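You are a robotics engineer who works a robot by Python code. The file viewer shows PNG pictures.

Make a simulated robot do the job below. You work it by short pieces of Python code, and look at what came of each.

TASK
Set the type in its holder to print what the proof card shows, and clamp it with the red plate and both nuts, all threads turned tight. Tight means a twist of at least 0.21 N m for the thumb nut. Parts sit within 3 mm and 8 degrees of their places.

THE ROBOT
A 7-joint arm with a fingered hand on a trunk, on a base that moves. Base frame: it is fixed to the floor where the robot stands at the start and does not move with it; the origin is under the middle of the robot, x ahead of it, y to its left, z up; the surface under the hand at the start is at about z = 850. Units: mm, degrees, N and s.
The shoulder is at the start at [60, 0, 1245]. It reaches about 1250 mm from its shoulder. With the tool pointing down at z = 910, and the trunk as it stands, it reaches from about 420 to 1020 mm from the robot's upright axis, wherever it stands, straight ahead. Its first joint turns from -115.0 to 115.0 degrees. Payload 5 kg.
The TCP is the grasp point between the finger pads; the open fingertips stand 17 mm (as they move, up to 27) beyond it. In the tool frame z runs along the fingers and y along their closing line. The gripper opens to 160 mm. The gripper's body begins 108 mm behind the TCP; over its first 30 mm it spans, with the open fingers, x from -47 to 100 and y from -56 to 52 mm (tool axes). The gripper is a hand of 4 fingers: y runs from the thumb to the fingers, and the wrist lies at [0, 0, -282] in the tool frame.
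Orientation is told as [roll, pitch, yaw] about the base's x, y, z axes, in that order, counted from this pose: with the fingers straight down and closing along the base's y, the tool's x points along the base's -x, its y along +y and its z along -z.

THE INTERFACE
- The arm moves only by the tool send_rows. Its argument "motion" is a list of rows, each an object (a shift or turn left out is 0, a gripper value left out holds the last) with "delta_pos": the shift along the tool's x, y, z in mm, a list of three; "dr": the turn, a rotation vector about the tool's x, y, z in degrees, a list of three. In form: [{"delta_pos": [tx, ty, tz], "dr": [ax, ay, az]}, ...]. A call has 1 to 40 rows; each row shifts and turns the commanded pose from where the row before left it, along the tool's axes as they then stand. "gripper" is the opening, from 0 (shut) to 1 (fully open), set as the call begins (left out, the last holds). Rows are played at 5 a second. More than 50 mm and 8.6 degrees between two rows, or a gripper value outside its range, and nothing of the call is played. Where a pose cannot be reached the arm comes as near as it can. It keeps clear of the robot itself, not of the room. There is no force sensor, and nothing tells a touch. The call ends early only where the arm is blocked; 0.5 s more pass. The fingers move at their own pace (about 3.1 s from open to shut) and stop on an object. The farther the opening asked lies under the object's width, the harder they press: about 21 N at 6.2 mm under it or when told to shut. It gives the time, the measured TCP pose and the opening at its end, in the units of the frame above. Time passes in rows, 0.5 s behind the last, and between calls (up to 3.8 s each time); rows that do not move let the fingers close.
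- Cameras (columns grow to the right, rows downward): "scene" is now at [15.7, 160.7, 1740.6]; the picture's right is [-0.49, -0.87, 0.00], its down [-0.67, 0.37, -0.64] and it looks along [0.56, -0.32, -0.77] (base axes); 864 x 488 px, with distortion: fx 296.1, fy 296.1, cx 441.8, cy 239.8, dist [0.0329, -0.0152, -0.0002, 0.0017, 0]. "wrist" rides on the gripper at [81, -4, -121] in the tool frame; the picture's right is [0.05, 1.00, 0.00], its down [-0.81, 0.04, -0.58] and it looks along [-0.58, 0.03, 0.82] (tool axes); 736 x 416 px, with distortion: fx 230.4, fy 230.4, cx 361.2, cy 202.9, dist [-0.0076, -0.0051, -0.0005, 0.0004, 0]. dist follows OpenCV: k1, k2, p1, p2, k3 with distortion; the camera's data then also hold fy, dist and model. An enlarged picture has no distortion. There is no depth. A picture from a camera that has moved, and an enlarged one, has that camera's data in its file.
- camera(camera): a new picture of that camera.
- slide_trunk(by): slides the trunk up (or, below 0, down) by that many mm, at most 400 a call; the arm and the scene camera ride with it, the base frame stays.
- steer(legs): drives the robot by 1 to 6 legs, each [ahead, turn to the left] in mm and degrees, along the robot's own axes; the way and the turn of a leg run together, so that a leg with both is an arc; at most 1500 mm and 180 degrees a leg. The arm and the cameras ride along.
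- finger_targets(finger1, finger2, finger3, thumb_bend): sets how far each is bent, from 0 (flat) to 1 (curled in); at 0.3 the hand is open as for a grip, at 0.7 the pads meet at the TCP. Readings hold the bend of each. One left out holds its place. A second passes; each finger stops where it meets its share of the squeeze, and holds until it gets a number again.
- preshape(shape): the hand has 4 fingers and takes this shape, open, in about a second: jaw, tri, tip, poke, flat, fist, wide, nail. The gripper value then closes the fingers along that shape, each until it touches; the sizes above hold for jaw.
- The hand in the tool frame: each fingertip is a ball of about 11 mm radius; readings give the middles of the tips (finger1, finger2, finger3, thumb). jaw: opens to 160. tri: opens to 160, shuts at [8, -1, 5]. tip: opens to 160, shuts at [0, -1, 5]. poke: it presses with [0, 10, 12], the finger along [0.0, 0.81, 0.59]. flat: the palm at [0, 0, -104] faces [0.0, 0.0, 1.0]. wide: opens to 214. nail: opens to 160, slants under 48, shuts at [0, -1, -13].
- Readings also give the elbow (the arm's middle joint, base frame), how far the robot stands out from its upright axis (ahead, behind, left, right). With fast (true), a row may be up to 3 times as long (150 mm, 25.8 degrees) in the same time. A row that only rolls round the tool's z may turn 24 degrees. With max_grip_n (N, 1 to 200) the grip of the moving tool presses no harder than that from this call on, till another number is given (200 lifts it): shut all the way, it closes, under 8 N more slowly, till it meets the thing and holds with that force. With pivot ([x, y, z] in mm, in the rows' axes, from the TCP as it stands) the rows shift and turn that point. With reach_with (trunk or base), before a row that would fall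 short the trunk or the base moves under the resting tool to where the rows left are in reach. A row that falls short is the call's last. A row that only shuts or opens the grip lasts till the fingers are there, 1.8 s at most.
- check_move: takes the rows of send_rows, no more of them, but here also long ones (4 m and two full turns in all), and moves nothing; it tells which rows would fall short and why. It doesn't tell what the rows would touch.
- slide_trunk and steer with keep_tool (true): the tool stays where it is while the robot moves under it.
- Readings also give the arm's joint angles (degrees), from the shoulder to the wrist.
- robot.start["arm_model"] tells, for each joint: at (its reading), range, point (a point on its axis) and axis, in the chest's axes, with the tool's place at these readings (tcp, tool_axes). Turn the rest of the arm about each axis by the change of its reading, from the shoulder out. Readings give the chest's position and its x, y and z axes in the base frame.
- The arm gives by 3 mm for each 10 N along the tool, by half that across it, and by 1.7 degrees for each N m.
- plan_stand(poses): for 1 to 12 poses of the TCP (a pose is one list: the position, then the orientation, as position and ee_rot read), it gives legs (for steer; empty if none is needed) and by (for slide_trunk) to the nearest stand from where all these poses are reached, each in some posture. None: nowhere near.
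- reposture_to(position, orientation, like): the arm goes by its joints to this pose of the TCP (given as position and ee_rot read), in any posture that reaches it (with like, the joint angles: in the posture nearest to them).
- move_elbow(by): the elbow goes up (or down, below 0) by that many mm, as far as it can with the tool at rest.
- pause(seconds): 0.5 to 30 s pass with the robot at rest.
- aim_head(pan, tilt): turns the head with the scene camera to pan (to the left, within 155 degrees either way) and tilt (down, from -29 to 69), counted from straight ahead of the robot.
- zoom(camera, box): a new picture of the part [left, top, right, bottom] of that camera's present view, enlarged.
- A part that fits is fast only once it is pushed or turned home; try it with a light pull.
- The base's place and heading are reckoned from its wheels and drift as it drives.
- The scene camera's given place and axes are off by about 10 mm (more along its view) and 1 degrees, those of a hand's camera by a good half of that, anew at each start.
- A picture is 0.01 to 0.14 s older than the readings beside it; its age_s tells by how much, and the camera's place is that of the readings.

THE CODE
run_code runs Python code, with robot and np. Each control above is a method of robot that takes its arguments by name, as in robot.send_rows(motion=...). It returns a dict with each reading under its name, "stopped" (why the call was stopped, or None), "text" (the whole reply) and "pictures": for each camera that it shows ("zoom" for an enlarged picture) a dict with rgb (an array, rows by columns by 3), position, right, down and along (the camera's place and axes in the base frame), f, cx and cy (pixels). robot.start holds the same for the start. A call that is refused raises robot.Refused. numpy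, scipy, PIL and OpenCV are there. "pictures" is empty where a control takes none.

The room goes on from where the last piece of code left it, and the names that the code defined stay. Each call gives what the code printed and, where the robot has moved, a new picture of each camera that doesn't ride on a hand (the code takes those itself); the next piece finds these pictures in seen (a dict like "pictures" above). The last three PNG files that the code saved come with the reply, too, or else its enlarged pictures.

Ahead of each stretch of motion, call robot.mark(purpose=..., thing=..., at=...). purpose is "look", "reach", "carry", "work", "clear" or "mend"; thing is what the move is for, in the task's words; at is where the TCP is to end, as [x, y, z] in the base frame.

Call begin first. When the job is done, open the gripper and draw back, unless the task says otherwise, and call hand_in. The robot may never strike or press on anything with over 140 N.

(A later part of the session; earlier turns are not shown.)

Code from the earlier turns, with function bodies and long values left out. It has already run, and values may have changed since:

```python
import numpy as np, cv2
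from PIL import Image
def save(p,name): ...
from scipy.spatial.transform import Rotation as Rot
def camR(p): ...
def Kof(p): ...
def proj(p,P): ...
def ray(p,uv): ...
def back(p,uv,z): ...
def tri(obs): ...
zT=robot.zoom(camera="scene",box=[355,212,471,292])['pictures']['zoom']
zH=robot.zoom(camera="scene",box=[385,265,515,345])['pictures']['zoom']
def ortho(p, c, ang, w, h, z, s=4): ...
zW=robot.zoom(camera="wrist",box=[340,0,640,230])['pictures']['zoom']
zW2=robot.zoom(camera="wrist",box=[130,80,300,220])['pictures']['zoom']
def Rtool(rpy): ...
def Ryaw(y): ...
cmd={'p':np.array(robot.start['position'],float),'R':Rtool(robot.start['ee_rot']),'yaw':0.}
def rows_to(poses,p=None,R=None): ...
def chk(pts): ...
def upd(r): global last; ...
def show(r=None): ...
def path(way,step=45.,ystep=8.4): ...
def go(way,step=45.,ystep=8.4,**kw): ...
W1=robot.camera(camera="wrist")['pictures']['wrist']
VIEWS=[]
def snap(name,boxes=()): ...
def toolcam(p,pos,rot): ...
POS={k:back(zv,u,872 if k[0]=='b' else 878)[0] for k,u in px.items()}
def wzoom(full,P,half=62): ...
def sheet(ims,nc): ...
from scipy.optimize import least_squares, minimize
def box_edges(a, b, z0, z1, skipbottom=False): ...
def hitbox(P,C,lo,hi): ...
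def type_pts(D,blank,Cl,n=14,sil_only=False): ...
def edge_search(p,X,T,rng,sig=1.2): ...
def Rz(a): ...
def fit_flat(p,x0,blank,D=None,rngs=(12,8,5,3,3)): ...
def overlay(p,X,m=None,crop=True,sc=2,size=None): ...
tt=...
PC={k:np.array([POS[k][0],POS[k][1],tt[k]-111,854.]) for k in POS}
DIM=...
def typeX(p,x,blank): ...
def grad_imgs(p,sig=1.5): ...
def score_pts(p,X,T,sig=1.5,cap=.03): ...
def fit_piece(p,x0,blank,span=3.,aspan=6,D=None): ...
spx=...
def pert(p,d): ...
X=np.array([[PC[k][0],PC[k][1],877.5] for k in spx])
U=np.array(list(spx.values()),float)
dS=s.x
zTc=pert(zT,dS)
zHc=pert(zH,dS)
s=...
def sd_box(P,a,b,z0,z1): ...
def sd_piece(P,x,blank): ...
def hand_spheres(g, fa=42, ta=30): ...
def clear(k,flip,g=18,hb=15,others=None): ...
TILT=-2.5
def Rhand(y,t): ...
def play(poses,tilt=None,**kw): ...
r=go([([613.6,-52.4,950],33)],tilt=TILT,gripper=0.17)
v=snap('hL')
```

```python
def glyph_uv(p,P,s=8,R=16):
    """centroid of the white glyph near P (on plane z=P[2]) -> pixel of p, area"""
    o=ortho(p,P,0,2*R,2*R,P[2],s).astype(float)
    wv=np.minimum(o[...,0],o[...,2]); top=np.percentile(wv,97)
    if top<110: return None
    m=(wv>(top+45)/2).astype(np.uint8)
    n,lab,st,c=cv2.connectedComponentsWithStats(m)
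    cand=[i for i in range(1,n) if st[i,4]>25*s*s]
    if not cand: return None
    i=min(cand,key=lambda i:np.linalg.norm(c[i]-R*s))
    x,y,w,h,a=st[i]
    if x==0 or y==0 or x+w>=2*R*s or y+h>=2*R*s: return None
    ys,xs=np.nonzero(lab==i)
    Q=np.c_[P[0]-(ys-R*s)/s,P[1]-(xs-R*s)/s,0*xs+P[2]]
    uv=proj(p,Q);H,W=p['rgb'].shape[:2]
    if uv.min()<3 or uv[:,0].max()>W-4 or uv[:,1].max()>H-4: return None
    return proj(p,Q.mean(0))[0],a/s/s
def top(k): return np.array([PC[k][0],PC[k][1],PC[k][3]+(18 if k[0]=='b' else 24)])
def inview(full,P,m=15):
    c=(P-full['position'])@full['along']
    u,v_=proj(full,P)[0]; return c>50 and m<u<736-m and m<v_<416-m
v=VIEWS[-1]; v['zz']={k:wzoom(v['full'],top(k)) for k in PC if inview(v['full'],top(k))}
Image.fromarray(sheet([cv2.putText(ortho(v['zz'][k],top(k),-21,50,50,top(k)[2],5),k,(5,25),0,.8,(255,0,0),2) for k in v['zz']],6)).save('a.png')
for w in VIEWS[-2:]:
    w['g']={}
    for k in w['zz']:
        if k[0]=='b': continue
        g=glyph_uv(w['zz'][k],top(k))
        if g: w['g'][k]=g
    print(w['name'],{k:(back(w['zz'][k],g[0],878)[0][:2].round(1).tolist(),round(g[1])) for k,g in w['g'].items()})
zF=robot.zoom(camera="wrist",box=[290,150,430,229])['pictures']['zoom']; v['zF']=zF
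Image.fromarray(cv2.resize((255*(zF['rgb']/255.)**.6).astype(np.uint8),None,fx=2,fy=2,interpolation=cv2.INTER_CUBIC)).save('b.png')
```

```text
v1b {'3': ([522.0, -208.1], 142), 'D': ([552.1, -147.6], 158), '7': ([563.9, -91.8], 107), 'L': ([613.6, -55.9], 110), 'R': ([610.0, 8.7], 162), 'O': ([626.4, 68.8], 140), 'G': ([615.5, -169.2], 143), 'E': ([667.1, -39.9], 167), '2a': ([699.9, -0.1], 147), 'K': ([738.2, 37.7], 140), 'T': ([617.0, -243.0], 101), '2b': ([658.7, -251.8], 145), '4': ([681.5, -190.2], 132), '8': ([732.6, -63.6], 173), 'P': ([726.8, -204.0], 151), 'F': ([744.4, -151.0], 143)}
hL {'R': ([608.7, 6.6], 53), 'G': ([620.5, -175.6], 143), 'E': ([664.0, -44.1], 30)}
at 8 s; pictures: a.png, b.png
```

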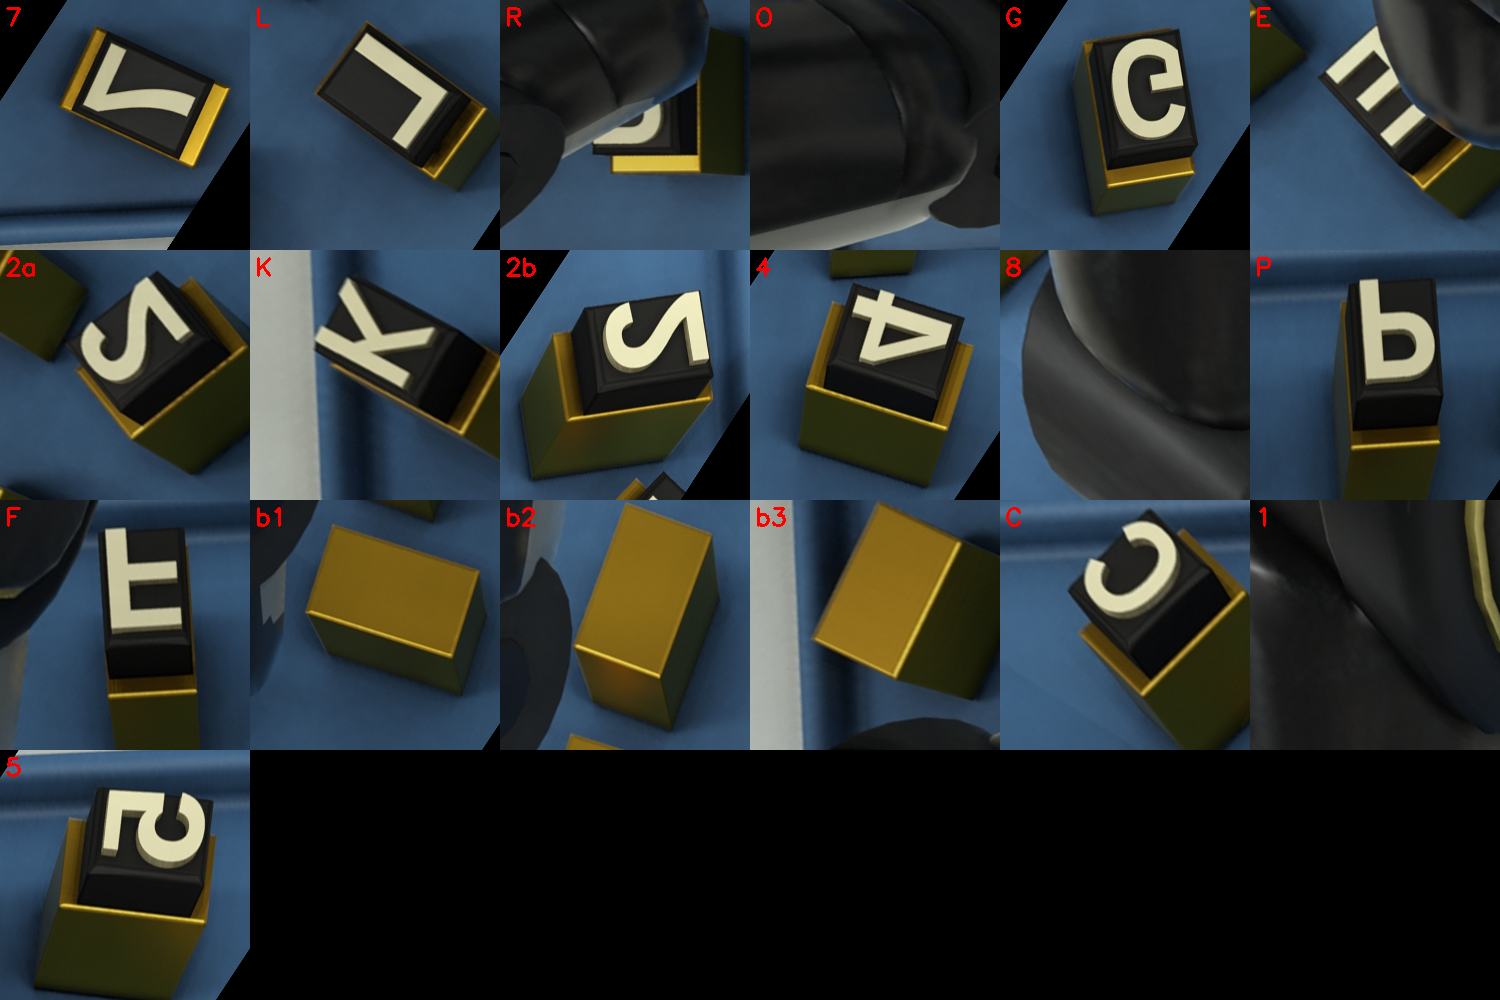

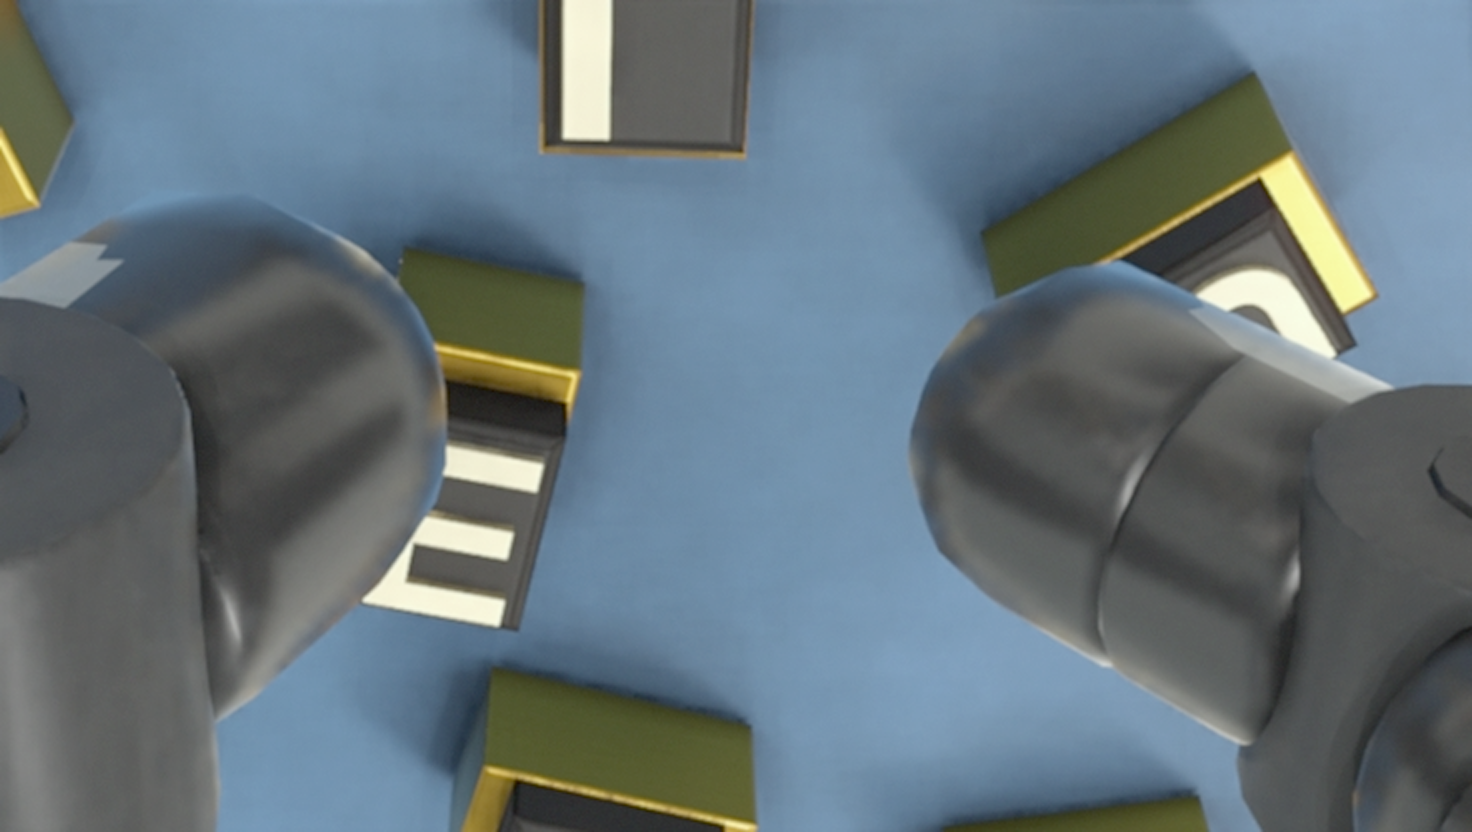

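```python
def glyph_uv(p,P,s=8,R=24):
    o=ortho(p,P,0,2*R,2*R,P[2],s).astype(float)
    wv=np.minimum(o[...,0],o[...,2]); c0=int(R*s); top=np.percentile(wv[c0-14*s:c0+14*s,c0-14*s:c0+14*s],96)
    if top<110: return None
    m=(wv>45+(top-45)*.68).astype(np.uint8)
    n,lab,st,c=cv2.connectedComponentsWithStats(m)
    cand=[i for i in range(1,n) if 60*s*s<st[i,4]<220*s*s]
    if not cand: return None
    i=min(cand,key=lambda i:np.linalg.norm(c[i]-R*s))
    x,y,w,h,a=st[i]
    if x==0 or y==0 or x+w>=2*R*s or y+h>=2*R*s: return None
    ys,xs=np.nonzero(lab==i)
    Q=np.c_[P[0]-(ys-R*s)/s,P[1]-(xs-R*s)/s,0*xs+P[2]]
    uv=proj(p,Q);H,W=p['rgb'].shape[:2]
    if uv.min()<3 or uv[:,0].max()>W-4 or uv[:,1].max()>H-4: return None
    return proj(p,Q.mean(0))[0],a/s/s
for w in VIEWS[-2:]:
    w['g']={}
    for k in w['zz']:
        if k[0]=='b': continue
        g=glyph_uv(w['zz'][k],top(k))
        if g: w['g'][k]=g
    print(w['name'],{k:(back(w['zz'][k],g[0],878)[0][:2].round(1).tolist(),round(g[1])) for k,g in w['g'].items()})
for k in('E','R'): VIEWS[-1]['g'].pop(k,None)
def slim(p): return {k:x for k,x in p.items() if k in('position','right','down','along','f','cx','cy','fy','dist')}
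def corr(p,c,d=None):
    """c: 6 numbers in the camera's frame (shift, rotvec deg); d: extra world perturbation"""
    q=dict(p);A=camR(p);q['position']=p['position']+A.T@c[:3]
    B=(A.T@Rot.from_rotvec(c[3:6],degrees=True).as_matrix()).T
    q['right'],q['down'],q['along']=B
    return q if d is None else pert(q,d)
def BA(views,extra=None,c0=np.zeros(6),sp=.35,sr=.12):
    ks=sorted({k for w in views for k in w['g']}); nv=len(views)
    x0=np.r_[c0,878,np.zeros(6*nv),np.concatenate([PC[k][:2] for k in ks])]
    S=[{k:slim(w['zz'][k]) for k in w['g']} for w in views]
    def f(x):
        o=[x[:3]/5,x[3:6]/.6];X={k:np.r_[x[7+6*nv+2*i:9+6*nv+2*i],x[6]] for i,k in enumerate(ks)}
        for j,w in enumerate(views):
            d=x[7+6*j:13+6*j];o+=[d[:3]/sp,d[3:]/sr]
            for k,g in w['g'].items(): o.append((proj(corr(S[j][k],x[:6],d),X[k])[0]-g[0])/.8)
        if extra: o.append(extra(x[:6]))
        return np.concatenate(o)
    s=least_squares(f,x0,loss='soft_l1');C=np.linalg.inv(s.jac.T@s.jac)
    print('cal',s.x[:6],'z',s.x[6].round(2),'sd',np.sqrt(np.diag(C))[:7],'rms',np.sqrt(np.mean(s.fun**2)).round(2))
    print(s.x[7:7+6*nv].reshape(-1,6))
    return s.x[:6],s.x[6],{k:s.x[7+6*nv+2*i:9+6*nv+2*i] for i,k in enumerate(ks)},s.x[7:7+6*nv].reshape(-1,6)
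CAL,ZG,GL,DV=BA(VIEWS[-2:])
w=VIEWS[-1];q=corr(toolcam(w['zF'],w['pos'],w['rot']),CAL);print(q['position'])
im=cv2.resize((255*(q['rgb']/255.)**.6).astype(np.uint8),None,fx=2,fy=2,interpolation=cv2.INTER_CUBIC)
for t in(w['tips'][1],w['tips'][3]):
    u=proj(q,t)[0]*2;rr=11/np.linalg.norm(t-q['position'])*q['f']*2;cv2.circle(im,(int(u[0]),int(u[1])),int(rr),(255,0,0),1);cv2.circle(im,(int(u[0]),int(u[1])),3,(255,0,0),1)
Image.fromarray(im).save('b.png')
```

```text
v1b {'3': ([522.0, -208.2], 137), 'D': ([552.0, -147.6], 152), '7': ([563.8, -91.8], 102), 'L': ([613.6, -56.0], 106), 'R': ([610.0, 8.7], 155), 'O': ([626.4, 68.8], 135), 'G': ([615.5, -169.2], 136), 'E': ([667.1, -39.9], 159), '2a': ([699.9, -0.1], 141), 'K': ([738.2, 37.8], 132), 'T': ([617.0, -243.1], 96), '2b': ([658.7, -251.9], 138), '4': ([681.5, -190.2], 124), '8': ([732.6, -63.6], 163), 'P': ([726.8, -204.0], 142), 'F': ([744.4, -151.0], 135)}
hL {'7': ([568.2, -97.1], 106), 'L': ([618.9, -60.8], 109), 'G': ([620.5, -175.6], 139), 'E': ([677.1, -41.3], 75), '2a': ([706.4, -4.4], 145), '2b': ([664.1, -259.4], 143), '4': ([687.3, -197.0], 130), 'P': ([732.9, -211.0], 148), 'F': ([751.0, -157.4], 141), 'C': ([794.3, -42.0], 118), '5': ([723.0, -258.9], 153)}
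cal [ 3.73  4.91  3.27 -0.02 -0.13 -0.1 ] z 886.38 sd [1.11 4.43 5.6  0.2  0.42 0.51 7.23] rms 0.2
[[ 0.02 -0.02 -0.   -0.01 -0.01 -0.06]
 [-0.02  0.02  0.   -0.01  0.    0.06]]
[  75.77   -0.79 -121.46]
at 8 s; pictures: b.png
```

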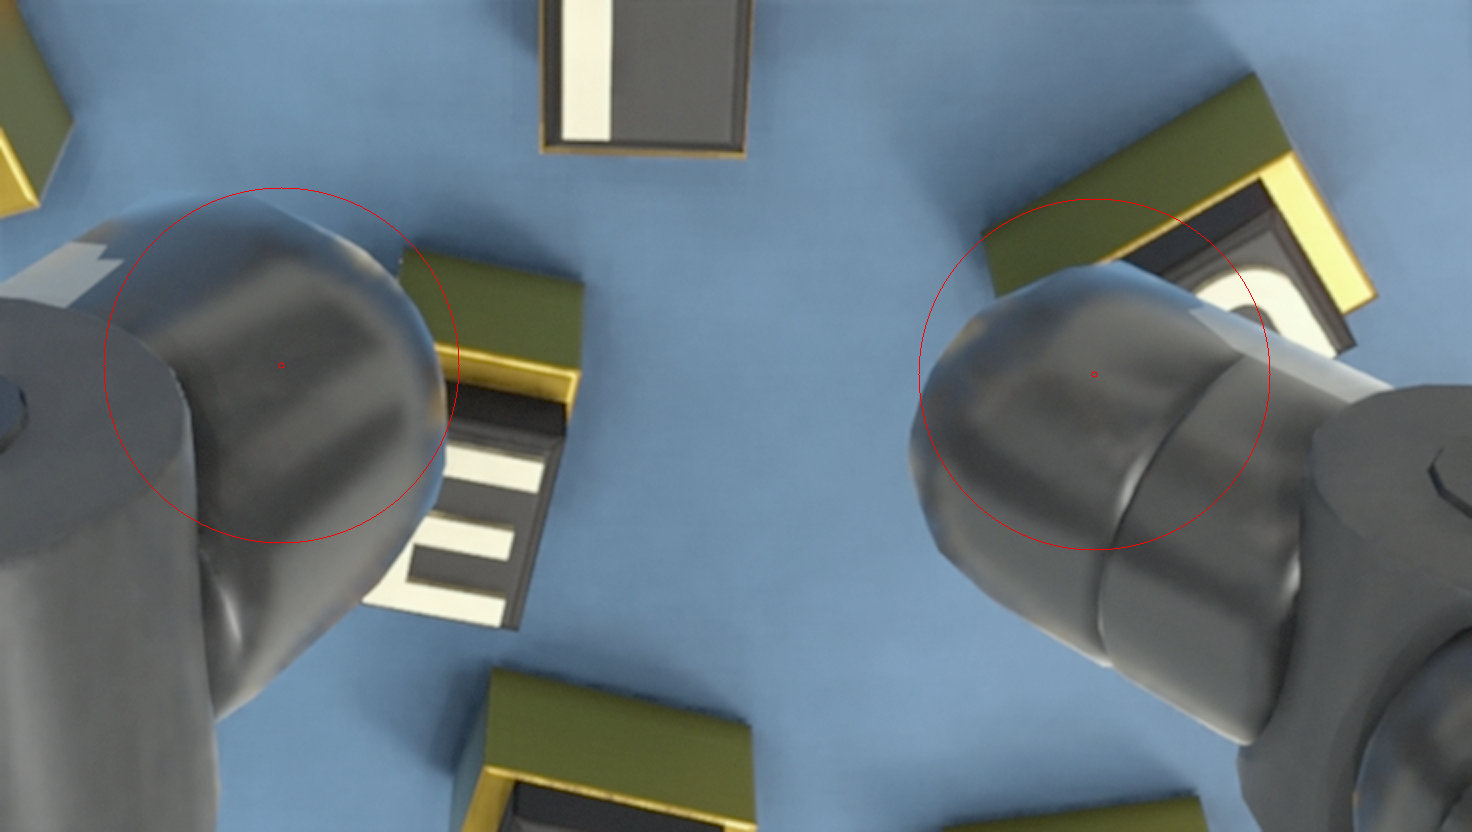

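```python
def bright(p,g=.6): return (255*(p['rgb']/255.)**g).astype(np.uint8)
def drawtips(q,tips,sc,crop=None):
    im=cv2.resize(bright(q),None,fx=sc,fy=sc,interpolation=cv2.INTER_CUBIC)
    for t in tips:
        d=t-q['position'];D=np.linalg.norm(d);d/=D;a=np.cross(d,[0,0,1.]);a/=np.linalg.norm(a);b=np.cross(d,a)
        th=np.linspace(0,2*np.pi,60)[:,None];X=t+11.03*(np.cos(th)*a+np.sin(th)*b)
        for u in (proj(q,X)+.5)*sc-.5: cv2.circle(im,(int(round(u[0])),int(round(u[1]))),1,(255,0,0),-1)
    if crop: im=im[crop[1]*sc:crop[3]*sc,crop[0]*sc:crop[2]*sc]
    return im
def shiftz(c,dz,dx=0,dy=0):
    A=camR(toolcam(VIEWS[-1]['full'],VIEWS[-1]['pos'],VIEWS[-1]['rot']));c=c.copy();c[:3]+=A@[dx,dy,dz];return c
c2=shiftz(CAL,5.7)
tipsO=np.array([[30.2,90.1,6.3],[0,90.3,6.],[-30,90,6.5],[0.3,-91,3.9]]);p0=np.array([560.9,-303.6,1178.6]);r0=[.2,0,0]
q=corr(toolcam(zW,p0,r0),c2);print(q['position']);A=drawtips(q,tipsO,3,[280,220,520,416])
q=corr(toolcam(zW2,p0,r0),c2);B=drawtips(q,tipsO,3,[200,220,440,416])
Image.fromarray(np.hstack([B,A])).save('a.png')
q=corr(toolcam(W1,p0,r0),c2);t1=np.array([[30,123.3,-13],[-0.1,90.2,5.7],[-30,123.2,-13.0],[0.1,-92.5,3.5]])
Image.fromarray(np.hstack([drawtips(q,t1,6,[160,140,250,230]),drawtips(q,t1,6,[465,140,640,230])])).save('b.png')
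w=VIEWS[-1];q=corr(toolcam(w['zF'],w['pos'],w['rot']),c2);Image.fromarray(drawtips(q,w['tips'],2)).save('c.png')
```

```text
[  73.8    -1.16 -115.07]
at 8 s; pictures: a.png, b.png, c.png
```

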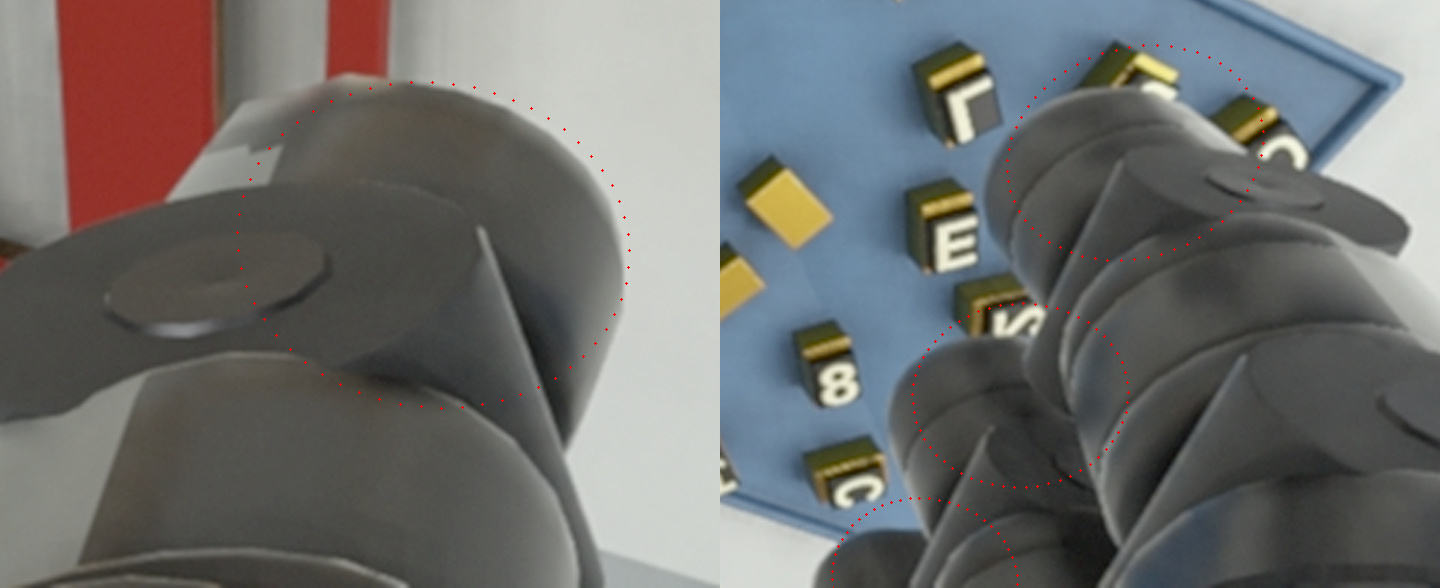

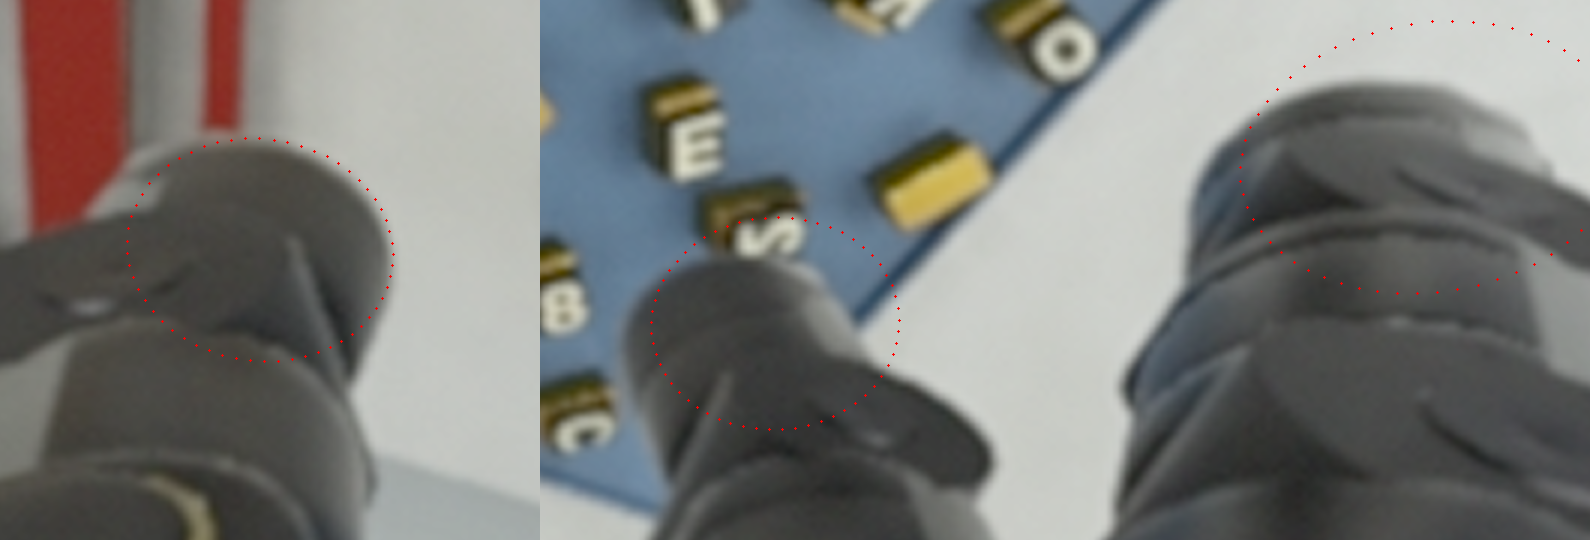

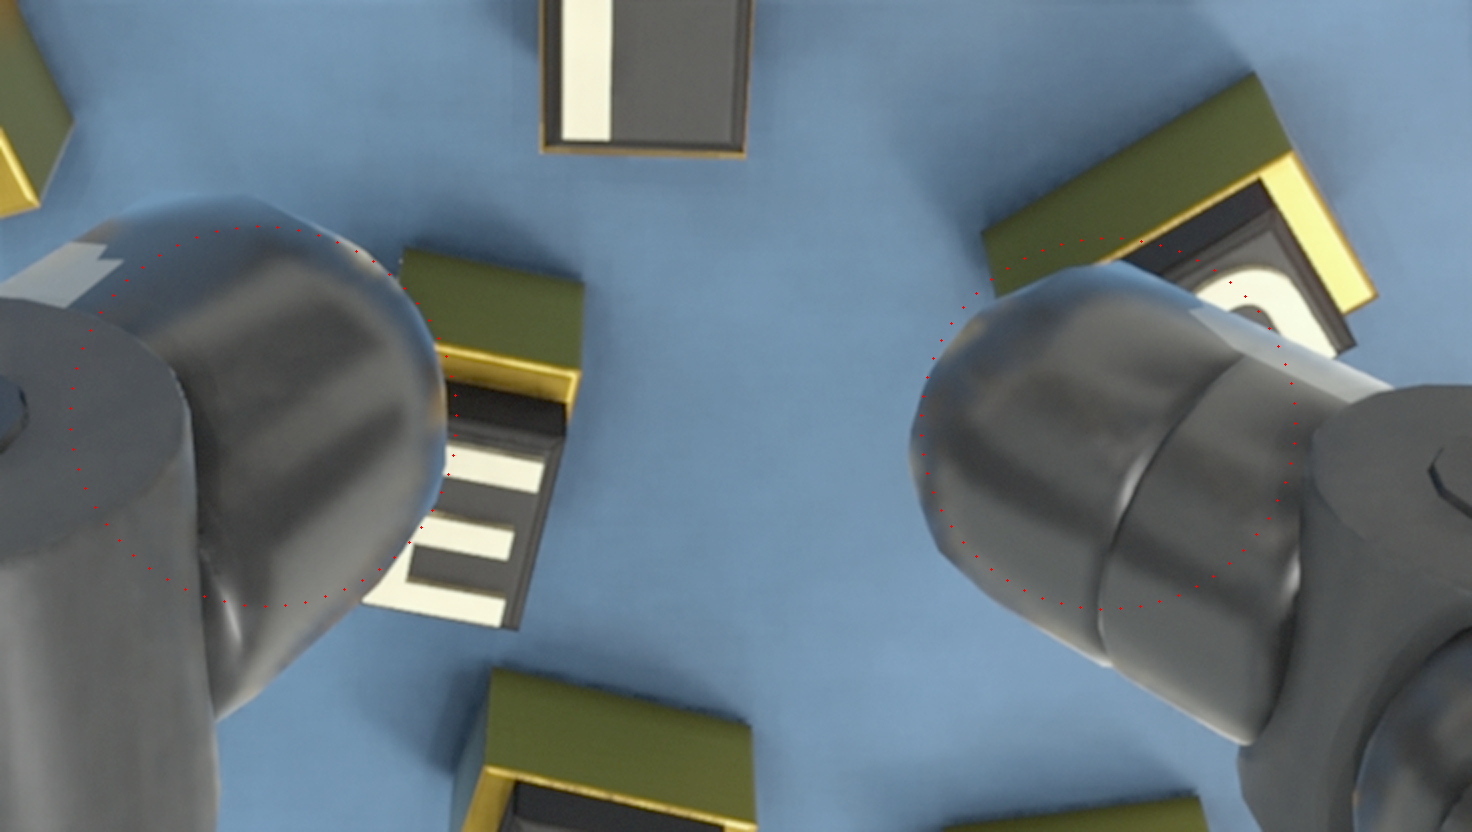

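```python
CAMZ=-117.
MOUNT0=np.array([80.6,-4.4,-120.8]); AT=camR(toolcam(VIEWS[-1]['full'],VIEWS[-1]['pos'],VIEWS[-1]['rot']))
def extraZ(c): 
    m=MOUNT0+AT.T@c[:3]
    return np.array([(m[2]-CAMZ)/.05])
CAL,ZG,GL,DV=BA(VIEWS[-2:],extraZ); print(MOUNT0+AT.T@CAL[:3])
def refit_all(views,zf,skip=(),span=3,fitdim=True):
    global DIM
    for it in range(2):
        obs=[]
        for j,w in enumerate(views):
            for k in w['zz']:
                if (w['name'],k) in skip: continue
                p=corr(w['zz'][k],CAL,w.get('d'))
                x,s,e=fit_piece(p,np.r_[PC[k][:3],zf],k[0]=='b',span=span if it==0 else 1,aspan=4 if it==0 else 2)
                if s<.85: continue
                x,e,o=fit_flat(p,x,k[0]=='b',rngs=(3,)); obs.append((k,slim(p),o,x,w['name']))
        keys=sorted({o[0] for o in obs});dk=list(DIM)
        for k in keys: PC[k]=np.mean([o[3] for o in obs if o[0]==k],0)
        def f(q):
            D=dict(zip(dk,q[:6]));out=[];Pb={b:type_pts(D,b,None)[0] for b in(False,True)}
            for k,p,(vis,m,nn,ok),_,_ in obs:
                i=keys.index(k);x=q[7+3*i:10+3*i]
                out.append(((proj(p,Pb[k[0]=='b'][vis]@Rz(x[2]).T+[x[0],x[1],q[6]])-m)*nn).sum(1)[ok])
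            return np.concatenate(out)
        s=least_squares(f,np.r_[list(DIM.values()),zf,np.concatenate([PC[k][:3] for k in keys])],loss='cauchy',f_scale=1.,max_nfev=10)
        DIM=dict(zip(dk,s.x[:6]));zf=s.x[6];print({k:round(float(x),2) for k,x in DIM.items()},zf,np.median(abs(s.fun)),len(obs))
        for i,k in enumerate(keys): PC[k]=np.r_[s.x[7+3*i:10+3*i],zf]
    return zf
for w,d in zip(VIEWS[-2:],DV): w['d']=d
# move old estimates into the corrected frame
w=VIEWS[-2]
for k in PC:
    u=proj(w['full'],top(k))[0];P=back(corr(w['full'],CAL,w['d']),u,ZG-.5-(6 if k[0]=='b' else 0))[0];PC[k][:2]=P[:2];PC[k][3]=ZG-24
DIM={k:x*.975 for k,x in DIM.items()}
ZF=refit_all(VIEWS[-2:],ZG-24,skip=[('hL',k) for k in('R','O','E','8','1')],span=2)
for k in PC: print(k,PC[k])
```

```text
cal [ 3.69  2.5   6.42 -0.02 -0.12 -0.1 ] z 882.41 sd [1.11 0.93 0.66 0.2  0.42 0.51 1.66] rms 0.22
[[ 0.02 -0.02 -0.   -0.   -0.01 -0.06]
 [-0.02  0.02  0.   -0.01  0.    0.06]]
[  75.04   -0.43 -117.  ]
{'L': 29.69, 'W': 17.63, 'H': 17.36, 'l': 22.87, 'w': 16.85, 'H2': 23.1} 857.078245602175 0.4729424126311346 33
{'L': 29.73, 'W': 17.73, 'H': 17.22, 'l': 22.86, 'w': 16.84, 'H2': 23.08} 857.0928246115056 0.4373960851581705 33
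3 [ 529.62 -203.57  165.49  857.09]
D [ 558.49 -145.08   30.07  857.09]
7 [569.05 -92.96  44.76 857.09]
L [619.17 -52.7   33.27 857.09]
R [615.69   5.25 159.32 857.09]
O [631.18  64.62  51.54 857.09]
G [ 620.27 -166.55  168.18  857.09]
E [670.31 -39.58  21.9  857.09]
2a [702.66  -1.65 108.01 857.09]
K [740.83  33.05  40.51 857.09]
T [ 624.49 -237.51 -154.56  857.09]
2b [ 662.91 -246.61   77.9   857.09]
4 [ 684.17 -187.06 -128.37  857.09]
8 [734.39 -64.08  24.53 857.09]
P [ 730.17 -202.4   162.91  857.09]
F [ 746.88 -151.24  162.55  857.09]
b1 [ 663.7  -102.49   51.94  857.09]
b2 [ 701.   -119.26  -40.54  857.09]
b3 [685.44  54.06 -45.91 857.09]
C [788.16 -37.72 -65.67 857.09]
1 [ 781.85 -101.96 -144.32  858.41]
5 [ 719.31 -246.87   62.4   857.09]
at 8 s; pictures: none, as the robot has not moved
```

```python
PINCH=np.array([0,-1,5.15]); TILT=-3.
def tcp_for(P,yaw,tilt=None): return np.array(P,float)-Rhand(yaw,TILT if tilt is None else tilt)@PINCH
x=PC['L'];G=tcp_for([x[0],x[1],871.5],x[2])
robot.mark(purpose="reach",thing="type L",at=G.tolist())
r=go([(G+[0,0,32],x[2]),(G+[0,0,10],x[2]),(G,x[2])],tilt=TILT); show(); print(r['fingertips'])
def fullsnap(name,keys=None,glyph=True):
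    v=snap(name); fc=corr(v['full'],CAL)
    v['zz']={k:wzoom(fc,top(k)) for k in (keys if keys is not None else PC) if inview(fc,top(k))}
    v['g']={}
    for k in v['zz']:
        if k[0]=='b' or not glyph: continue
        pc=corr(v['zz'][k],CAL);g=glyph_uv(pc,top(k))
        if g and (k not in AREA or abs(g[1]/AREA[k]-1)<.12): v['g'][k]=g
    v['zF']=robot.zoom(camera="wrist",box=[285,145,435,230])['pictures']['zoom']
    return v
AREA={k:g[1]*.95 for k,g in VIEWS[-2]['g'].items()}
v=fullsnap('gL');print({k:round(g[1]/AREA.get(k,1),2) for k,g in v['g'].items()})
save(v['full'],'a.png')
p=corr(v['zF'],CAL);x,s,e=fit_piece(p,PC['L'],False,span=2);print(x,s,e)
Image.fromarray(overlay(p,typeX(p,x,False))).save('b.png')
print(toolcam(v['full'],v['pos'],v['rot'])['position'])
```

```text
t 9.2 pos [619.8, -53.1, 876.5] rot [2.9, -0.2, 33.3] w 27.3 stopped None | cmd [618.77 -52.09 876.7 ] 33.27
[[29.3, 123.8, -12.8], [-0.1, 23.7, 6.5], [-29.4, 124.7, -14.4], [-0.5, -25.7, 3.8]]
{'7': np.float64(1.03), 'L': np.float64(1.03), 'G': np.float64(1.01), 'E': np.float64(1.02), '2a': np.float64(1.01), '4': np.float64(1.05), '8': np.float64(1.01)}
[618.7  -53.6   33.03 857.09] 0.9703141363913373 0.06141249868876809
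[  81.68   -5.41 -120.71]
at 9 s; pictures: scene, a.png, b.png
```

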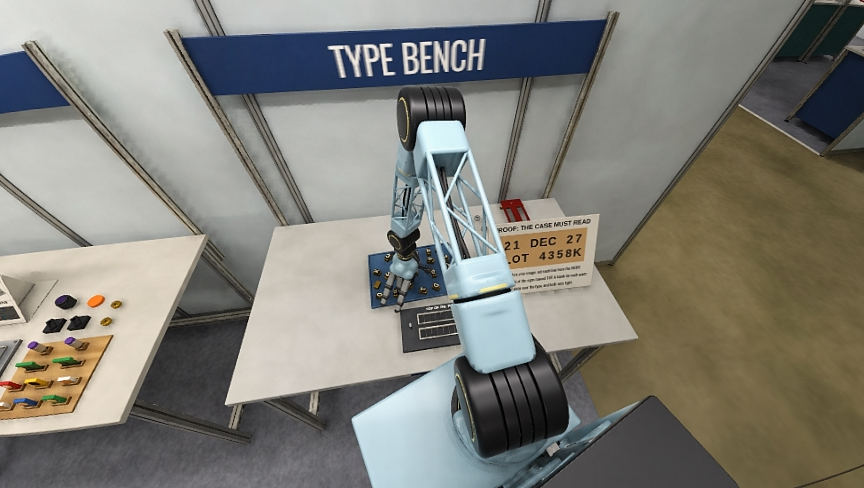

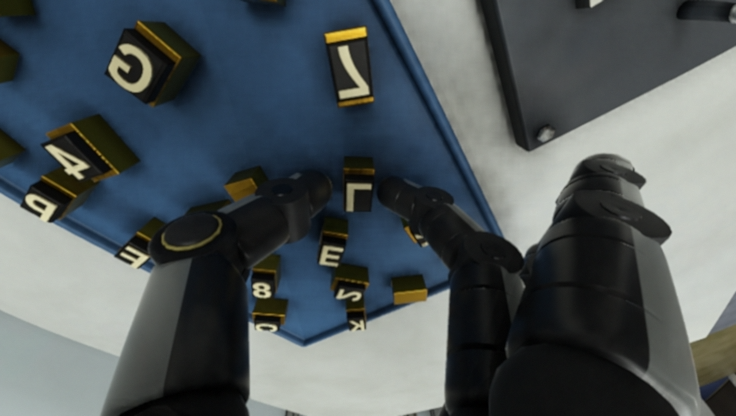

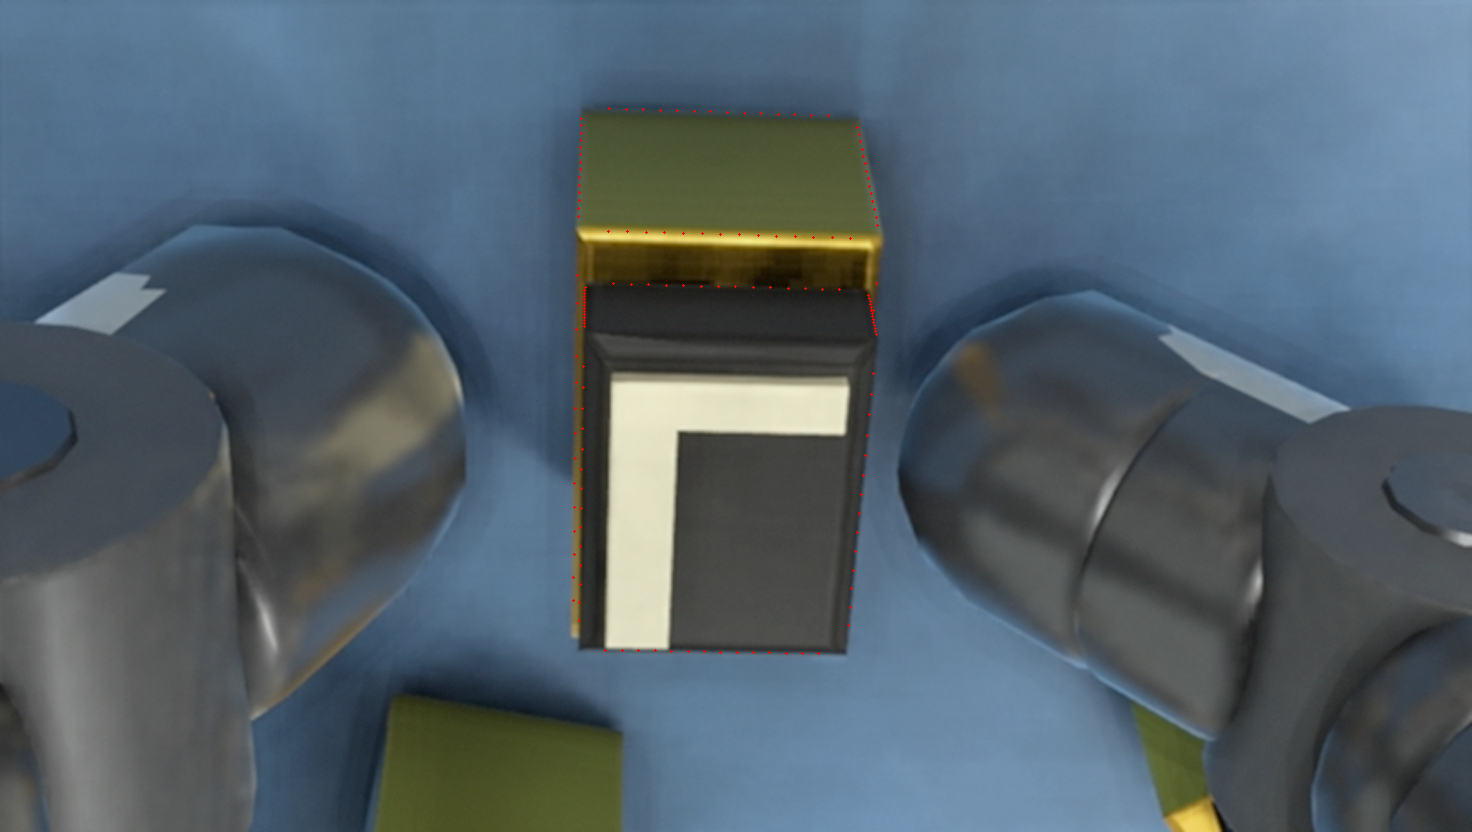

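```python
BV=[w for w in VIEWS if 'g' in w]
CAL,ZG,GL,DV=BA(BV,extraZ,CAL); print(MOUNT0+AT.T@CAL[:3])
r=play([(cmd['p'],cmd['yaw'])],gripper=0.0,max_grip_n=10); show(); print(r['fingertips'],r['bend'])
v=snap('cL');v['zF']=robot.zoom(camera="wrist",box=[285,145,435,230])['pictures']['zoom']
p=corr(v['zF'],CAL);x,s,e=fit_piece(p,PC['L'],False,span=3);print(x,s,e)
Image.fromarray(overlay(p,typeX(p,x,False))).save('a.png')
print(toolcam(v['full'],v['pos'],v['rot'])['position'])
```

```text
cal [ 4.03  2.46  6.4   0.03 -0.35 -0.09] z 882.33 sd [0.97 0.85 0.6  0.14 0.41 0.52 0.77] rms 0.29
[[ 0.02 -0.02  0.05 -0.04 -0.02 -0.06]
 [-0.09 -0.24 -0.14  0.01  0.08  0.04]
 [ 0.07  0.28  0.08 -0.01 -0.04  0.02]]
[  75.1    -0.09 -117.  ]
t 10.8 pos [620.1, -52.9, 876.6] rot [2.9, -0.2, 33.3] w 14.9 stopped None | cmd [618.77 -52.09 876.7 ] 33.27
[[29.9, 108.7, -2.5], [-0.3, 17.0, 5.0], [-29.7, 112.1, -3.8], [0.2, -18.1, 3.9]] [0.15, 0.67, 0.13, 0.66]
[619.66 -55.24  32.09 857.09] 0.8694279254119185 0.11479913386116468
[  81.44   -5.25 -120.1 ]
at 11 s; pictures: scene, a.png
```

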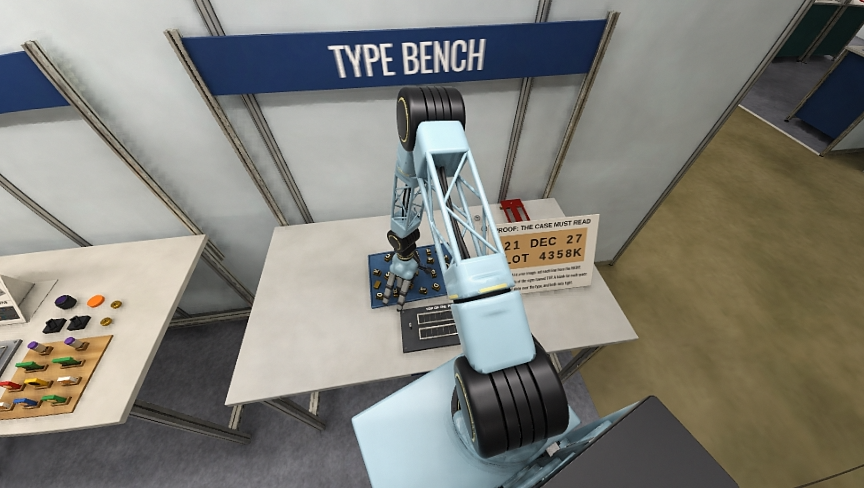

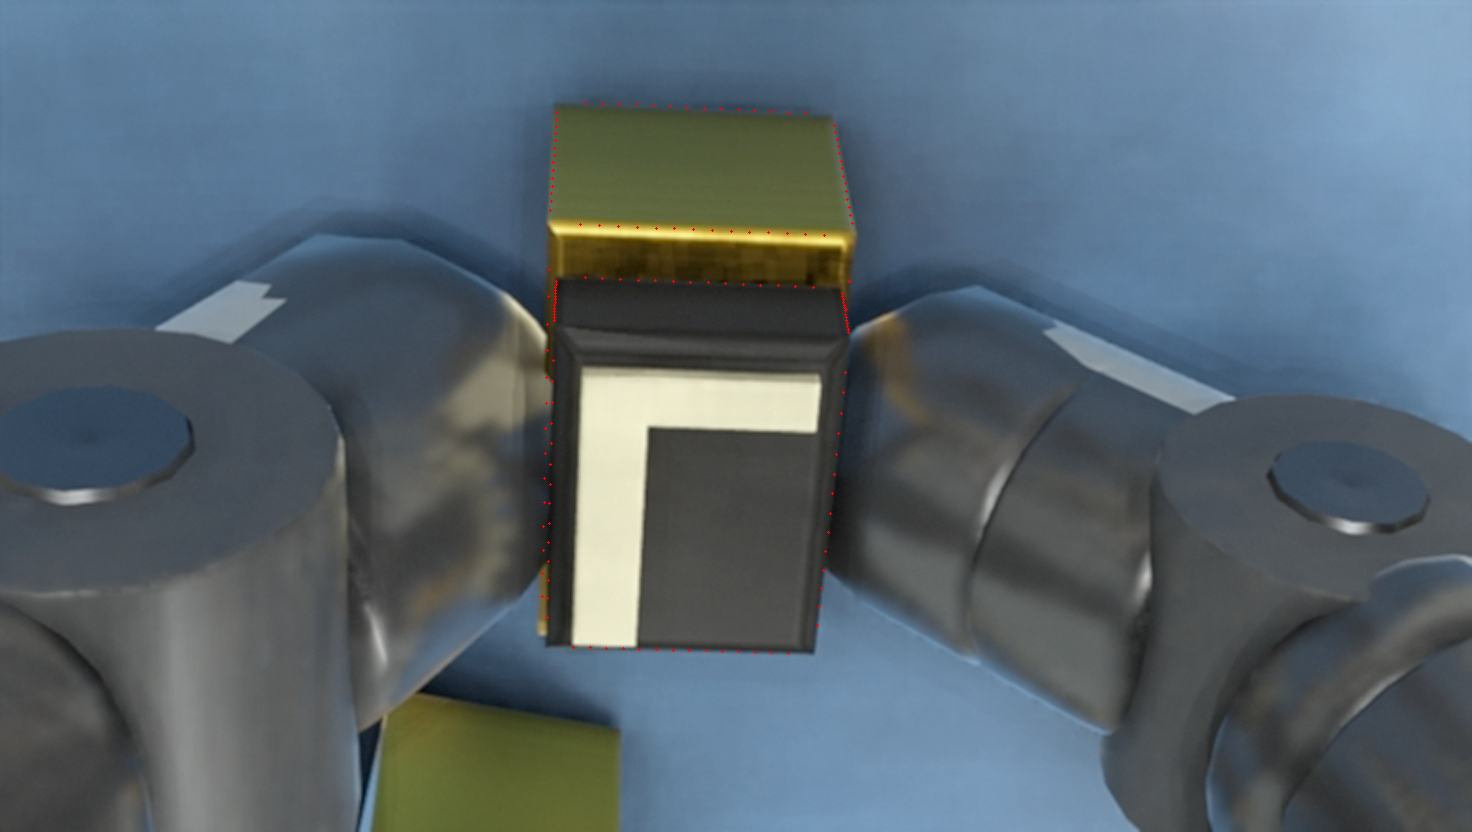

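```python
r=upd(robot.finger_targets(finger1=0,finger3=0)); show(); print(r['fingertips'],r['bend'])
```

```text
t 11.7 pos [620.1, -52.9, 876.7] rot [2.9, -0.2, 33.3] w 125.7 stopped None | cmd [618.77 -52.09 876.7 ] 33.27
[[30.0, 118.1, -8.8], [-0.3, 17.0, 5.0], [-30.2, 122.0, -11.8], [0.2, -18.1, 3.9]] [0.06, 0.67, 0.04, 0.66]
at 12 s; pictures: scene
```

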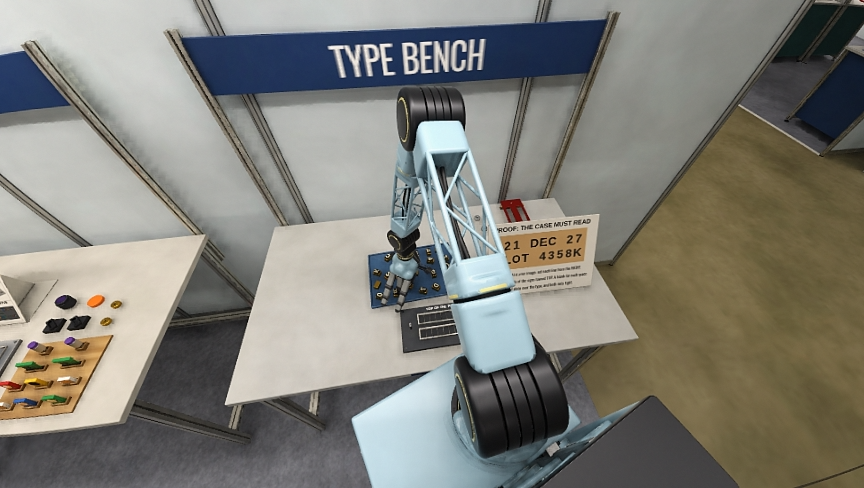

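```python
X=np.array([[PC[k][0],PC[k][1],ZF+23.8] for k in spx])
s=least_squares(lambda d:np.r_[(proj(pert(slim(zT),d),X)-U).ravel()/1.5,d[:3]/15,d[3:]/1],np.zeros(6));dS=s.x;print(dS,abs(s.fun[:-6]).max())
zTc=pert(zT,dS);zHc=pert(zH,dS)
rim=back(zHc,[[217,175],[565,129],[580,193],[223,242],[227,267],[587,218],[604,288],[234,340]],872);print(rim)
HC=rim.mean(0);d=(rim[[1,2,5,6]]-rim[[0,3,4,7]]).mean(0);HA=np.degrees(np.arctan2(d[1],d[0]))+90;print(HC,HA,np.linalg.norm(d))
HOL=dict(x=HC[0],y=HC[1],a=HA,z=872.,pitch=20.4,gap=55.5)
def cell(line,col,H=None):
    H=H or HOL
    return np.array([H['x'],H['y'],H['z']])+Rz(H['a'])@[(1.5-line)*H['gap'],(col-5)*H['pitch'],0]
C=cell(2,1);print(C)
G=tcp_for(C+[0,0,14.5+28],HA)
way=[(cmd['p']+[0,0,12],cmd['yaw']),(cmd['p']+[0,0,45],cmd['yaw']),(G+[20,10,12],HA+5),(G,HA)]
print(robot.check_move(motion=rows_to([(P,Rhand(Y,TILT)) for P,Y in path(way)]))['text'])
robot.mark(purpose="carry",thing="type L",at=tcp_for(C+[0,0,8],HA).tolist())
r=go(way); print(r['text'])
v=snap('pL0');v['zF']=robot.zoom(camera="wrist",box=[285,125,435,220])['pictures']['zoom'];save(v['full'],'a.png');Image.fromarray(bright(v['zF'])).save('b.png')
```

```text
[-5.17 -4.7  -4.73 -0.64 -0.32 -0.86] 1.924983108624133
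[[ 489.97  -25.29  872.  ]
 [ 419.56 -205.88  872.  ]
 [ 382.02 -190.39  872.  ]
 [ 452.19   -9.79  872.  ]
 [ 438.14   -5.02  872.  ]
 [ 367.58 -185.09  872.  ]
 [ 329.33 -169.62  872.  ]
 [ 399.86   10.47  872.  ]]
[409.83 -97.57 872.  ] -21.329668555567636 193.59555816363533
[ 354.3  -163.49  872.  ]
every row is in reach
fingertips at the last pose, as now bent (base frame): [[370.0, -43.0, 935.0], [362.0, -147.0, 915.0], [427.0, -62.0, 938.0], [349.0, -181.0, 915.0]]
clock: 14.0
position: [355.5, -162.8, 919.0]
ee_rot: [3.1, -0.1, -21.1]
grip_width: 123.4
shape: fingers
bend: [0.08, 0.67, 0.04, 0.66]
fingertips: [[29.8, 116.5, -7.0], [-0.3, 17.0, 5.0], [-29.9, 122.4, -11.1], [0.2, -18.1, 3.9]]
joint angles: [29.9, 53.9, -1.3, 142.7, -14.2, -16.7, -85.9]
elbow: [429.4, -212.5, 1656.9]
joints allow a turn about the tool's z of: [360.0, -170.0]
trunk travel left (down, up): [-750.0, 240.0]
robot x, y, heading: [0.4, 3.9, -0.0]
stands out: [522.0, 310.0, 350.0, 350.0]
chest position: [0.8, -0.0, 1395.6]
chest axes: [[1.0, 0.0001, 0.0001], [-0.0001, 1.0, -0.0001], [-0.0001, 0.0001, 1.0]]
head pan, tilt: [-29.3, 49.9]
at 14 s; pictures: scene, a.png, b.png
```

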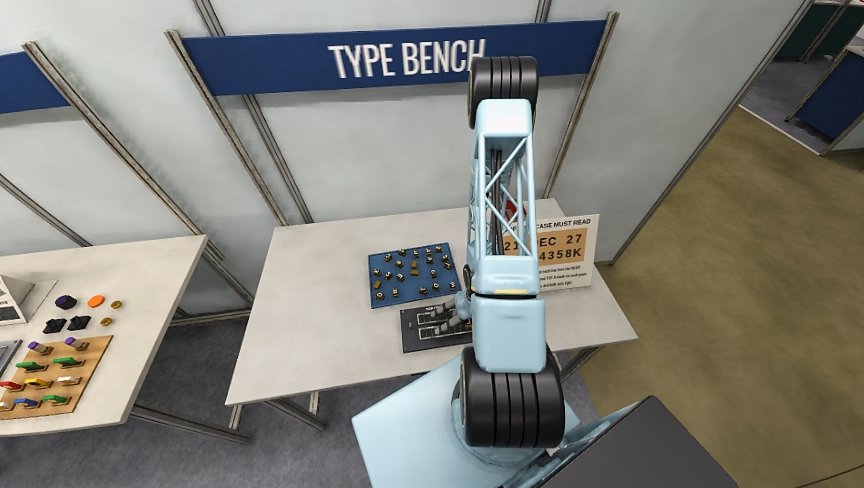

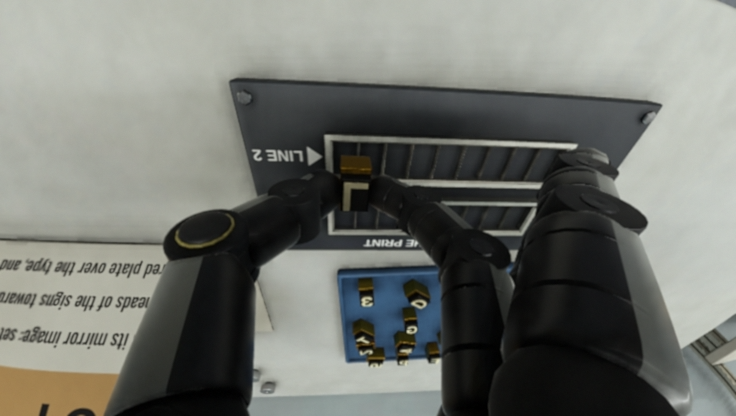

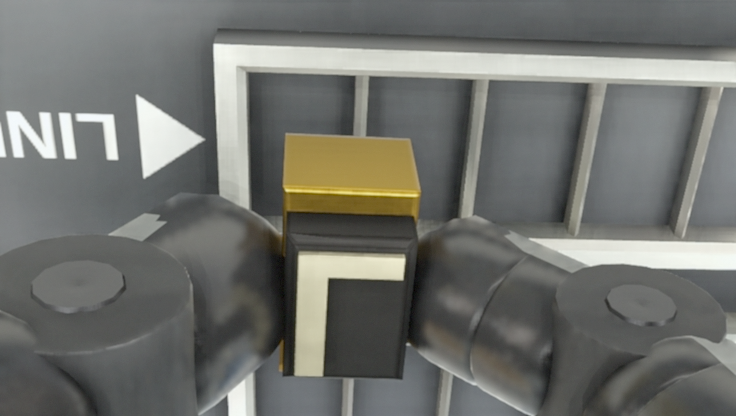

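```python
def wz(box): return robot.zoom(camera="wrist",box=[int(b) for b in box])['pictures']['zoom']
v['hz']=[wz(b) for b in([300,120,424,190],[400,125,524,195],[480,130,604,200],[440,185,564,255],[300,195,424,265])]
def big(p,sc=2): return cv2.resize(bright(p,.8),None,fx=sc,fy=sc,interpolation=cv2.INTER_CUBIC)
Image.fromarray(big(v['hz'][0])).save('a.png');Image.fromarray(big(v['hz'][1])).save('b.png')
Image.fromarray(sheet([bright(p,.8) for p in v['hz'][2:]]+[bright(wz([0,230,180,380]))[::-1,::-1]],2)).save('c.png')
```

```text
at 14 s; pictures: a.png, b.png, c.png
```

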